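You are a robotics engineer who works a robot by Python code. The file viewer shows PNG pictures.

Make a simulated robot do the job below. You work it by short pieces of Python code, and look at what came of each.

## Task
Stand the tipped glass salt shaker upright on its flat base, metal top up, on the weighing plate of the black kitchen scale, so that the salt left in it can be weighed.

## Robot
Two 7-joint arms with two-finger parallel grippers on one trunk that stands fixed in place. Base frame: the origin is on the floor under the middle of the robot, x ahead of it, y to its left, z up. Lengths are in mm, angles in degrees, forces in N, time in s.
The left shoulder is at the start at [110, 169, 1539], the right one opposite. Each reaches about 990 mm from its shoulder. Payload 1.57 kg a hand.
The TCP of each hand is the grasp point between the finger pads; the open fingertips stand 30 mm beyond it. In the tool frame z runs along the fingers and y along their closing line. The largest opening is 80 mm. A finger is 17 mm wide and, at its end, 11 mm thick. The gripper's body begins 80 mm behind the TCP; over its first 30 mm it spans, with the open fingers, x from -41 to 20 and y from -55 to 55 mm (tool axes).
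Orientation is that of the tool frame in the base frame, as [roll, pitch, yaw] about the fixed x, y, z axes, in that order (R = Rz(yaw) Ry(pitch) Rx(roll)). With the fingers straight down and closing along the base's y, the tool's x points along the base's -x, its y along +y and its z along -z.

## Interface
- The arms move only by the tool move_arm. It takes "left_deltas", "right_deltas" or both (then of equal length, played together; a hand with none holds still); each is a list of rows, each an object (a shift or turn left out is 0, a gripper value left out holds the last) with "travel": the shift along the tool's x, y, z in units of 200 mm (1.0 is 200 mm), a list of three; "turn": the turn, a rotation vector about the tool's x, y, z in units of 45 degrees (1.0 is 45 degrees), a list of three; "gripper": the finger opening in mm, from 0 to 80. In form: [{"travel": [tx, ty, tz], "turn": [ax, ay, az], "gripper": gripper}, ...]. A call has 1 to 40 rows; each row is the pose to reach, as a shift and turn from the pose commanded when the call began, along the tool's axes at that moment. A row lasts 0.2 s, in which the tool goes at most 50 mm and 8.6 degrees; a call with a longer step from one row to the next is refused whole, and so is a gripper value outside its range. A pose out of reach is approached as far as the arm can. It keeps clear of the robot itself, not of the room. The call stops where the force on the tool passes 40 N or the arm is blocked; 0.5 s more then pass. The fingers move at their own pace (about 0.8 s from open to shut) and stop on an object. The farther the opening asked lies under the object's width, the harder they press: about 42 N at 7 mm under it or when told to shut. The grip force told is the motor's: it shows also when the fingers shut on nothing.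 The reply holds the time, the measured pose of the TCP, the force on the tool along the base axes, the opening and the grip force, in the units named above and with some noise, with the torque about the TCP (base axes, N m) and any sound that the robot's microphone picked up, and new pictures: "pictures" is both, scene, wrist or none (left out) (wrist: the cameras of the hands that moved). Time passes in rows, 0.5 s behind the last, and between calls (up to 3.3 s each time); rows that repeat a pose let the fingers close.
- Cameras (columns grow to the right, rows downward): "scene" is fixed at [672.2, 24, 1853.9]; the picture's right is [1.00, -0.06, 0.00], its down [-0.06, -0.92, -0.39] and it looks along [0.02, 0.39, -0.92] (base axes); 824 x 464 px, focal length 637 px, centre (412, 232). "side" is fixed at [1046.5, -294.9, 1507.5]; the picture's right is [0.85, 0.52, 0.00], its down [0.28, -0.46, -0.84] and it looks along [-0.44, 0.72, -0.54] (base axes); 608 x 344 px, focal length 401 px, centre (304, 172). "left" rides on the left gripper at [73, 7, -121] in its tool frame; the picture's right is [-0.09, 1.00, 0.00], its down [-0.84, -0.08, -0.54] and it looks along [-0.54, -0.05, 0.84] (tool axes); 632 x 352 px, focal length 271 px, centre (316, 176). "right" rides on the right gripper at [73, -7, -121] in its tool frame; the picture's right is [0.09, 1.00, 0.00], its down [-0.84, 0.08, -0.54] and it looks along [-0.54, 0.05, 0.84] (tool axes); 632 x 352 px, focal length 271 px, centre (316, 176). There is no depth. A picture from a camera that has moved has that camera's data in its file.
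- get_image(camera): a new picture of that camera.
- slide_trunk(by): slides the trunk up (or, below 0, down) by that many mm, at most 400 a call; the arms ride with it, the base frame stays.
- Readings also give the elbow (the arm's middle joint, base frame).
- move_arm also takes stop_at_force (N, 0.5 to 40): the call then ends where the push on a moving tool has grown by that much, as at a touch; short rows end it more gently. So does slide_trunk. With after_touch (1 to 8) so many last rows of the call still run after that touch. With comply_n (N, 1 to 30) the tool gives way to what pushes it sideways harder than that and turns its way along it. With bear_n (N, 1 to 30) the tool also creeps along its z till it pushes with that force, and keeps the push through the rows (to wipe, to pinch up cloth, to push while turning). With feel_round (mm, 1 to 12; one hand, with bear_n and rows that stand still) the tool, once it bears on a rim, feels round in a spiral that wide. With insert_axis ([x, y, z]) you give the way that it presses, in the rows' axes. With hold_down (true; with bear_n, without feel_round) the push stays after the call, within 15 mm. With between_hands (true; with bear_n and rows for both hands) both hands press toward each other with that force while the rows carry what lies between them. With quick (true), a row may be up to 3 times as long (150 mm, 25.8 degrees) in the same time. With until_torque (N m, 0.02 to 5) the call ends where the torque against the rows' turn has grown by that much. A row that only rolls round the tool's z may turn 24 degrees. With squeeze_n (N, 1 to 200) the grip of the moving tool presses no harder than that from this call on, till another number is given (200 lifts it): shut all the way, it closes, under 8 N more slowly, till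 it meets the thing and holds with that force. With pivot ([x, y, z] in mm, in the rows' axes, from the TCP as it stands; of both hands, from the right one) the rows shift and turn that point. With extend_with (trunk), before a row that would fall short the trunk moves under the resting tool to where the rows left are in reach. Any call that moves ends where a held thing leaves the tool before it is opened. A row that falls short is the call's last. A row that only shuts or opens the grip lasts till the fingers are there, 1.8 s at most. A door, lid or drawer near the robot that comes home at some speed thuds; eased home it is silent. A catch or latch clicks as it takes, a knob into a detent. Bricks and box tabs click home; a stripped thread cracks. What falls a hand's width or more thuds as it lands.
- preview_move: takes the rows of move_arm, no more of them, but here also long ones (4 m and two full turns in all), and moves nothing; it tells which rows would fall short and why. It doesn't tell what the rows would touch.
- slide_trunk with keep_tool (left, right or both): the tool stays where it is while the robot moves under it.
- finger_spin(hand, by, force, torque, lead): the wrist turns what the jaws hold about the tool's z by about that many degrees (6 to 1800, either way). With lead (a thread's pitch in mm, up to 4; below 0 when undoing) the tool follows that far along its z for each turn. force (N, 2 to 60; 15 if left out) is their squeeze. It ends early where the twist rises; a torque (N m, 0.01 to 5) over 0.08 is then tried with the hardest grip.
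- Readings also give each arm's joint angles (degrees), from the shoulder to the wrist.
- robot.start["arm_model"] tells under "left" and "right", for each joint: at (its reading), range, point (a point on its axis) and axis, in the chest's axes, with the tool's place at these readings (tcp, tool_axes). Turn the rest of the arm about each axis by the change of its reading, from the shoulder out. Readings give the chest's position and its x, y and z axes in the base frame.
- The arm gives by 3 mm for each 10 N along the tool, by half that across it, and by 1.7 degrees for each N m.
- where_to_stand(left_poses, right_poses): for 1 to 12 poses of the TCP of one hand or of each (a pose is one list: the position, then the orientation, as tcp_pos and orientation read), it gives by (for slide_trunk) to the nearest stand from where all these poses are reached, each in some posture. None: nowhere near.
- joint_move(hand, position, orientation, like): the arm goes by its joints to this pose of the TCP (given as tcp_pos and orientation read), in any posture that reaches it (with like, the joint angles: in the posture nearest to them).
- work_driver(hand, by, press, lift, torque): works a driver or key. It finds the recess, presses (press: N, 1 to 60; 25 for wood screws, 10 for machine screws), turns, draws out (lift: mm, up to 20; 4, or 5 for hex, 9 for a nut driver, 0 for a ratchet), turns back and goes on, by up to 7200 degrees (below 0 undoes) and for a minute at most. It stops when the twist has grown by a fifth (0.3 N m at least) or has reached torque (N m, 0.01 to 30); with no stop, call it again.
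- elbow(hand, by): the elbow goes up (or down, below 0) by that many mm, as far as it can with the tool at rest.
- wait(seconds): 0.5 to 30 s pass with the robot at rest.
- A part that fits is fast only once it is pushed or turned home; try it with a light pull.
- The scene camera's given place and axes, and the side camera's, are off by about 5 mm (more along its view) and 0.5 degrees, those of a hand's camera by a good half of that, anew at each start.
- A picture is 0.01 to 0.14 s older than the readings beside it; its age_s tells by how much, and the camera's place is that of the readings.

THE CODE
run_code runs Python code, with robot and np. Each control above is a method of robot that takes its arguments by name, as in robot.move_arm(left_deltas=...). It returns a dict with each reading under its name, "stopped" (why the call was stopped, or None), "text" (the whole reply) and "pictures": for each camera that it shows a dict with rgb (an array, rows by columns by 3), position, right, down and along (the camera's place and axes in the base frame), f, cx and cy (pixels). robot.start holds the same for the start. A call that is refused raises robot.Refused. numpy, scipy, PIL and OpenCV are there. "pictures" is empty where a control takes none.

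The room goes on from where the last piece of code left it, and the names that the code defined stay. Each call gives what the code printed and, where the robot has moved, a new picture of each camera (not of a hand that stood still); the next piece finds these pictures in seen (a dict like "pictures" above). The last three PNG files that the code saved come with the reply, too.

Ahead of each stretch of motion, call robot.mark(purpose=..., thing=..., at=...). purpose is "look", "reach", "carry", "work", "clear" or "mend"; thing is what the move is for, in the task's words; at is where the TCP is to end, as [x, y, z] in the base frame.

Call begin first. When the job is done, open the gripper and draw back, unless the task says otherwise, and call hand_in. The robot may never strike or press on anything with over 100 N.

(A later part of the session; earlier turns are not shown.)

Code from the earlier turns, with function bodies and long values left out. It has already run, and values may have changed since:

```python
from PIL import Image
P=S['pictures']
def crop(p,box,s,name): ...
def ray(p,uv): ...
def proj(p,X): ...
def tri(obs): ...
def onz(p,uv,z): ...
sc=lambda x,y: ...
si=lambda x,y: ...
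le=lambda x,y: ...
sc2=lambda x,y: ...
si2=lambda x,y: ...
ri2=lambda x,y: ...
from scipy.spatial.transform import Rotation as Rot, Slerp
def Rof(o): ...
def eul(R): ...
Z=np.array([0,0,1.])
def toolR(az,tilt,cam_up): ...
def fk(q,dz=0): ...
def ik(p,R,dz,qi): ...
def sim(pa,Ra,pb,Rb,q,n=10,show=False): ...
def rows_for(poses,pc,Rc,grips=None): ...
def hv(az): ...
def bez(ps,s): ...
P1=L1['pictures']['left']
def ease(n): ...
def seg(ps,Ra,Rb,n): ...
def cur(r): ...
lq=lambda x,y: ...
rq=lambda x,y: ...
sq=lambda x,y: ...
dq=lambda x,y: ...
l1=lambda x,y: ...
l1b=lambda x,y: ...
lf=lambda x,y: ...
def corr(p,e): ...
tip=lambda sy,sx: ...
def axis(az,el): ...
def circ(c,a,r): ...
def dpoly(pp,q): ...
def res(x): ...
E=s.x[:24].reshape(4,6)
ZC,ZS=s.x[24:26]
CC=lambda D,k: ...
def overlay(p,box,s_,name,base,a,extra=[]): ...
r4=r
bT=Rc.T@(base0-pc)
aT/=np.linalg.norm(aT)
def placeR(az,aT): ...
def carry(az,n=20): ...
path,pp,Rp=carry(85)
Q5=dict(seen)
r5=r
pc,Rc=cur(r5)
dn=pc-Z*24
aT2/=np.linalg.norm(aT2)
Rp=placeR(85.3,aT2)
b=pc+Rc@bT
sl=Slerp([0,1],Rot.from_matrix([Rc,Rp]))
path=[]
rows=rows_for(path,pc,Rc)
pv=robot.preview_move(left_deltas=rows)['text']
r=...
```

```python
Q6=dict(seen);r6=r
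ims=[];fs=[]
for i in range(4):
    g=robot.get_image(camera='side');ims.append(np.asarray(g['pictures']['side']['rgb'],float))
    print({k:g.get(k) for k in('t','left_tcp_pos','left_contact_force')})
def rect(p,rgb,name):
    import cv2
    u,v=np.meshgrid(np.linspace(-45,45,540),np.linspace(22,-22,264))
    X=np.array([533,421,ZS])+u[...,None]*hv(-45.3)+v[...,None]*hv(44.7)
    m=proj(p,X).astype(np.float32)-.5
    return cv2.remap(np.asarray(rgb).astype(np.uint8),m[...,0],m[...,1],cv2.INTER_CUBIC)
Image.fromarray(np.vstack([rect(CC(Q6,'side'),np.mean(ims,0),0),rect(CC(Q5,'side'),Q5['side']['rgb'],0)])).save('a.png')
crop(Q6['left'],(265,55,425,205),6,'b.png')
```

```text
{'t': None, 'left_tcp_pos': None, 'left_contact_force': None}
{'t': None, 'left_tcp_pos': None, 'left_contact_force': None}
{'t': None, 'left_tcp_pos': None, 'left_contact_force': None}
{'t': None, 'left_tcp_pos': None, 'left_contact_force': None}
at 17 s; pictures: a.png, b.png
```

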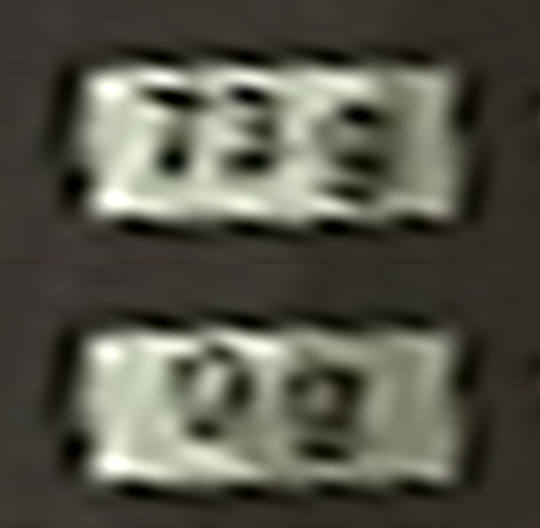

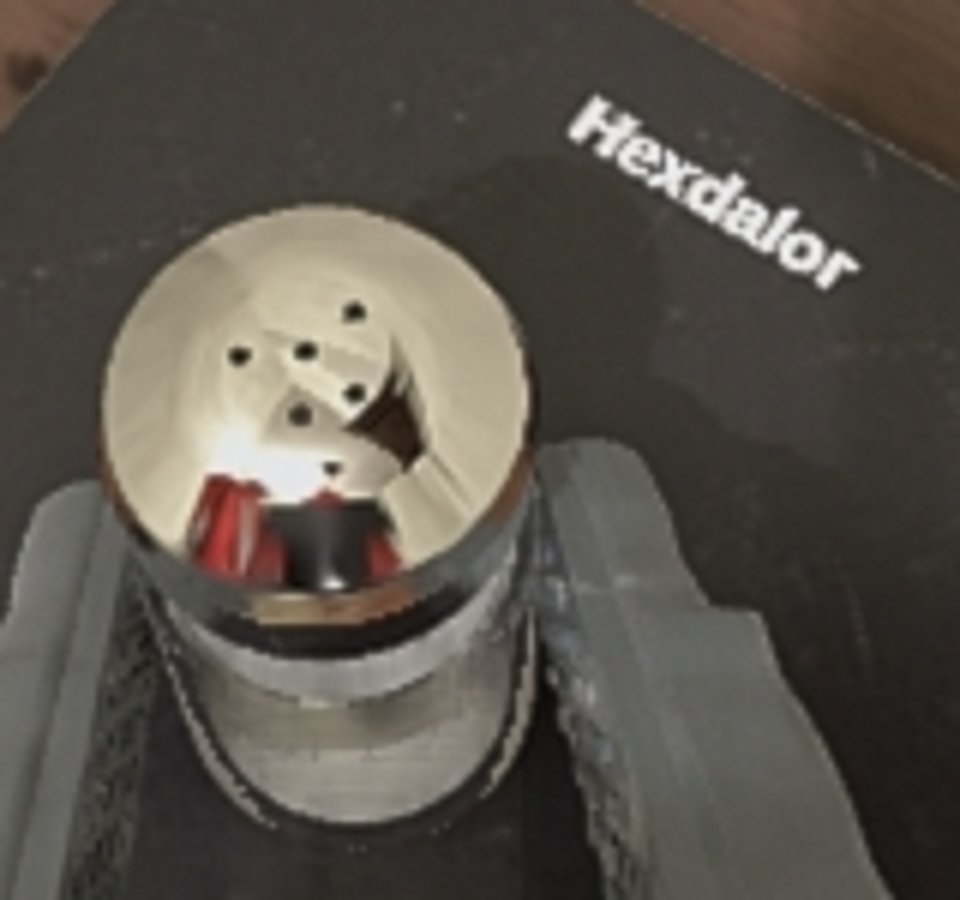

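```python
pc,Rc=cur(r6)
opts={}
for nm,(mid,end,yaw,pit) in {'up':([0,0,50],[0,0,100],0,0),'back':([0,-30,40],[10,-60,90],0,0),'yaw':([2,-20,45],[20,-50,100],15,0),'yaw2':([2,-20,45],[25,-55,100],22,6),'pit':([0,-15,45],[15,-45,100],10,12)}.items():
    Re=Rot.from_euler('z',yaw,degrees=True).as_matrix()@Rc@Rot.from_euler('y',pit,degrees=True).as_matrix()
    opts[nm]=seg([pc,pc+mid,pc+end],Rc,Re,7)
    print(nm,np.round(Re[:,2],2).tolist(),robot.preview_move(left_deltas=rows_for(opts[nm],pc,Rc))['text'])
```

```text
up [0.06, 0.72, -0.69] every row is in reach
back [0.06, 0.72, -0.69] left hand would fall short: row 3, 4, 5, 6, 7 (row 3: joint 3, 6 at its end (1 is at the shoulder); short by 10.0 mm and 0.0 degrees; another posture of the arm reaches the last pose; with extend_with the robot looks for a place from which the rows are in reach)
yaw [-0.13, 0.72, -0.69] every row is in reach
yaw2 [-0.23, 0.76, -0.61] every row is in reach
pit [-0.07, 0.85, -0.52] every row is in reach
at 17 s; pictures: scene, side
```

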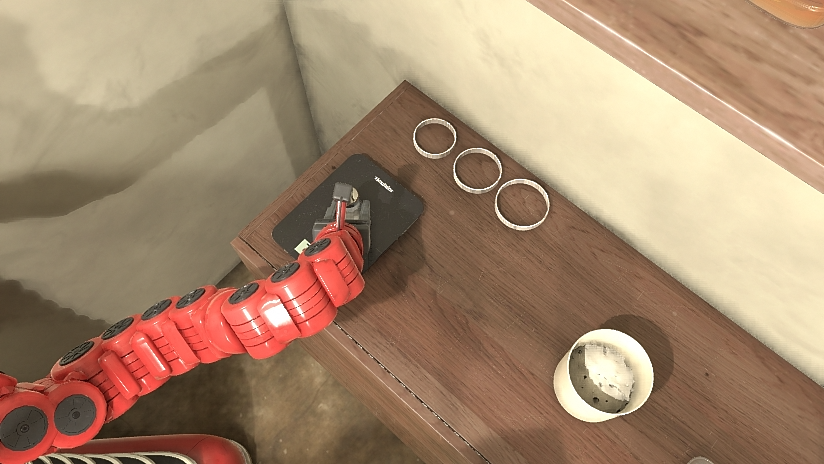

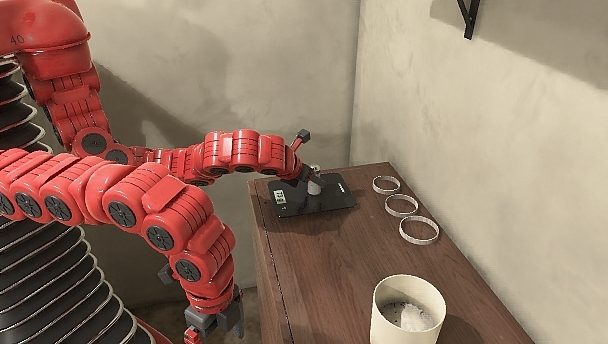

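```python
Re=Rot.from_euler('z',18,degrees=True).as_matrix()@Rc
end=pc+[28,-52,140]
path=[(pc,Rc)]+seg([pc,pc+[-1,-18,70],end],Rc,Re,8)
rows=rows_for(path,pc,Rc);rows[0]={'gripper':80}
pv=robot.preview_move(left_deltas=rows)['text'];print(pv)
if 'every row' in pv:
    robot.mark(purpose='clear',thing='glass salt shaker',at=[float(v) for v in end])
    r=robot.move_arm(left_deltas=rows);print(r['text'])
    Q7={k:robot.get_image(camera=k)['pictures'][k] for k in('side','left','scene')}
    crop(Q7['side'],(250,130,380,230),8,'a.png')
    Image.fromarray(rect(CC(Q7,'side'),Q7['side']['rgb'],0)).save('b.png')
```

```text
every row is in reach
t: 20.2
left_tcp_pos: [627.7, 417.6, 1059.0]
left_orientation: [179.7, -47.2, 103.3]
left_contact_force: [0.4, -0.8, 1.1]
left_moment: [0.0, -0.02, 0.02]
left_finger_gap: 79.6
left_gripper_force: 0.0
left_joint angles: [-31.9, 31.7, 23.4, 5.8, -53.3, -35.0, -111.8]
left_elbow: [500.3, 148.9, 1180.3]
right_tcp_pos: [714.1, -20.0, 903.5]
right_orientation: [180.0, -0.3, -179.9]
right_contact_force: [-0.1, 0.0, 0.5]
right_moment: [-0.04, -0.01, 0.01]
right_finger_gap: 80.1
right_gripper_force: 0.0
right_joint angles: [-20.6, 32.9, 4.5, 0.1, -1.4, -33.0, 11.3]
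right_elbow: [520.3, -59.1, 1175.8]
left joints allow a turn about the tool's z of: [70.0, -290.0]
trunk travel left (down, up): [-593.0, 297.0]
chest position: [5.1, 0.9, 1196.1]
chest axes: [[1.0, -0.0001, -0.0037], [0.0001, 1.0, -0.0005], [0.0037, 0.0005, 1.0]]
at 20 s; pictures: scene, left, side, a.png, b.png
```

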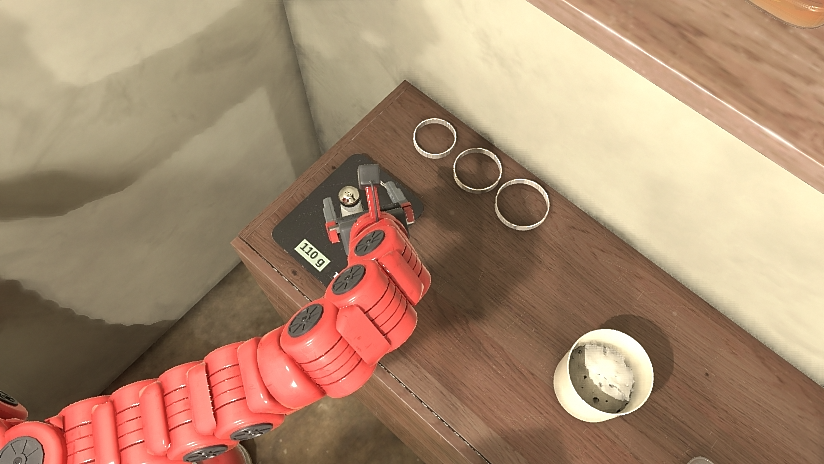

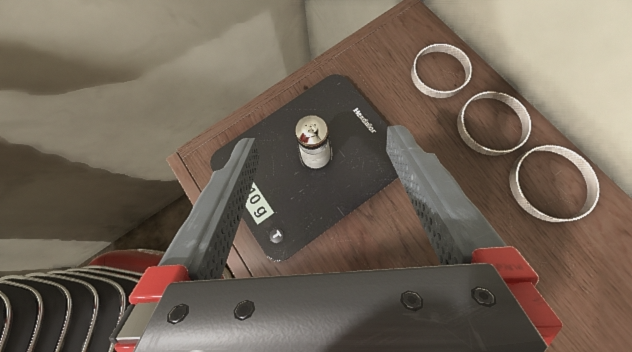

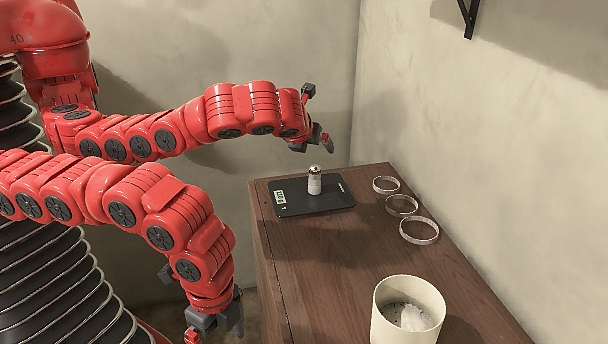

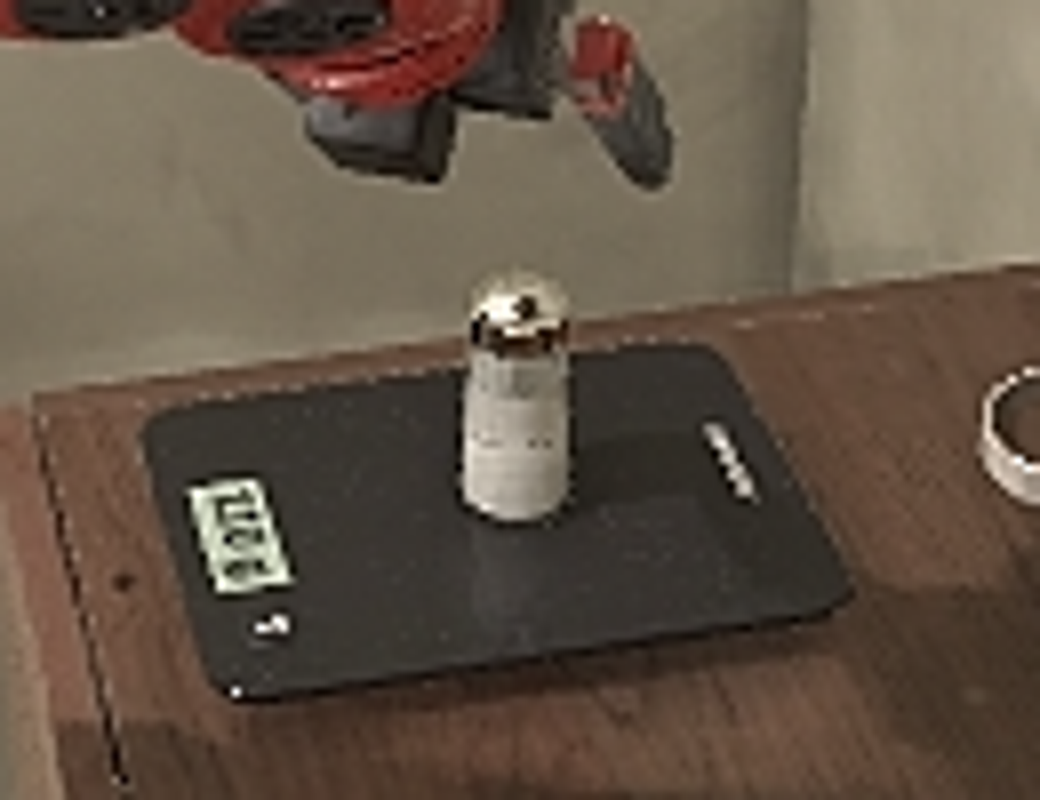

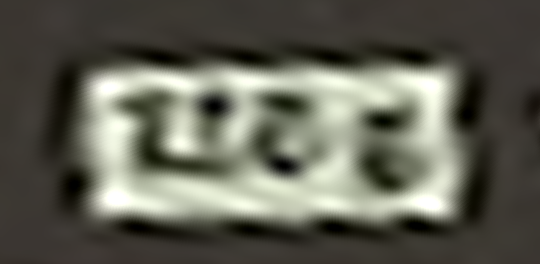

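Request:
hand_in()

```text
Handed in.
```

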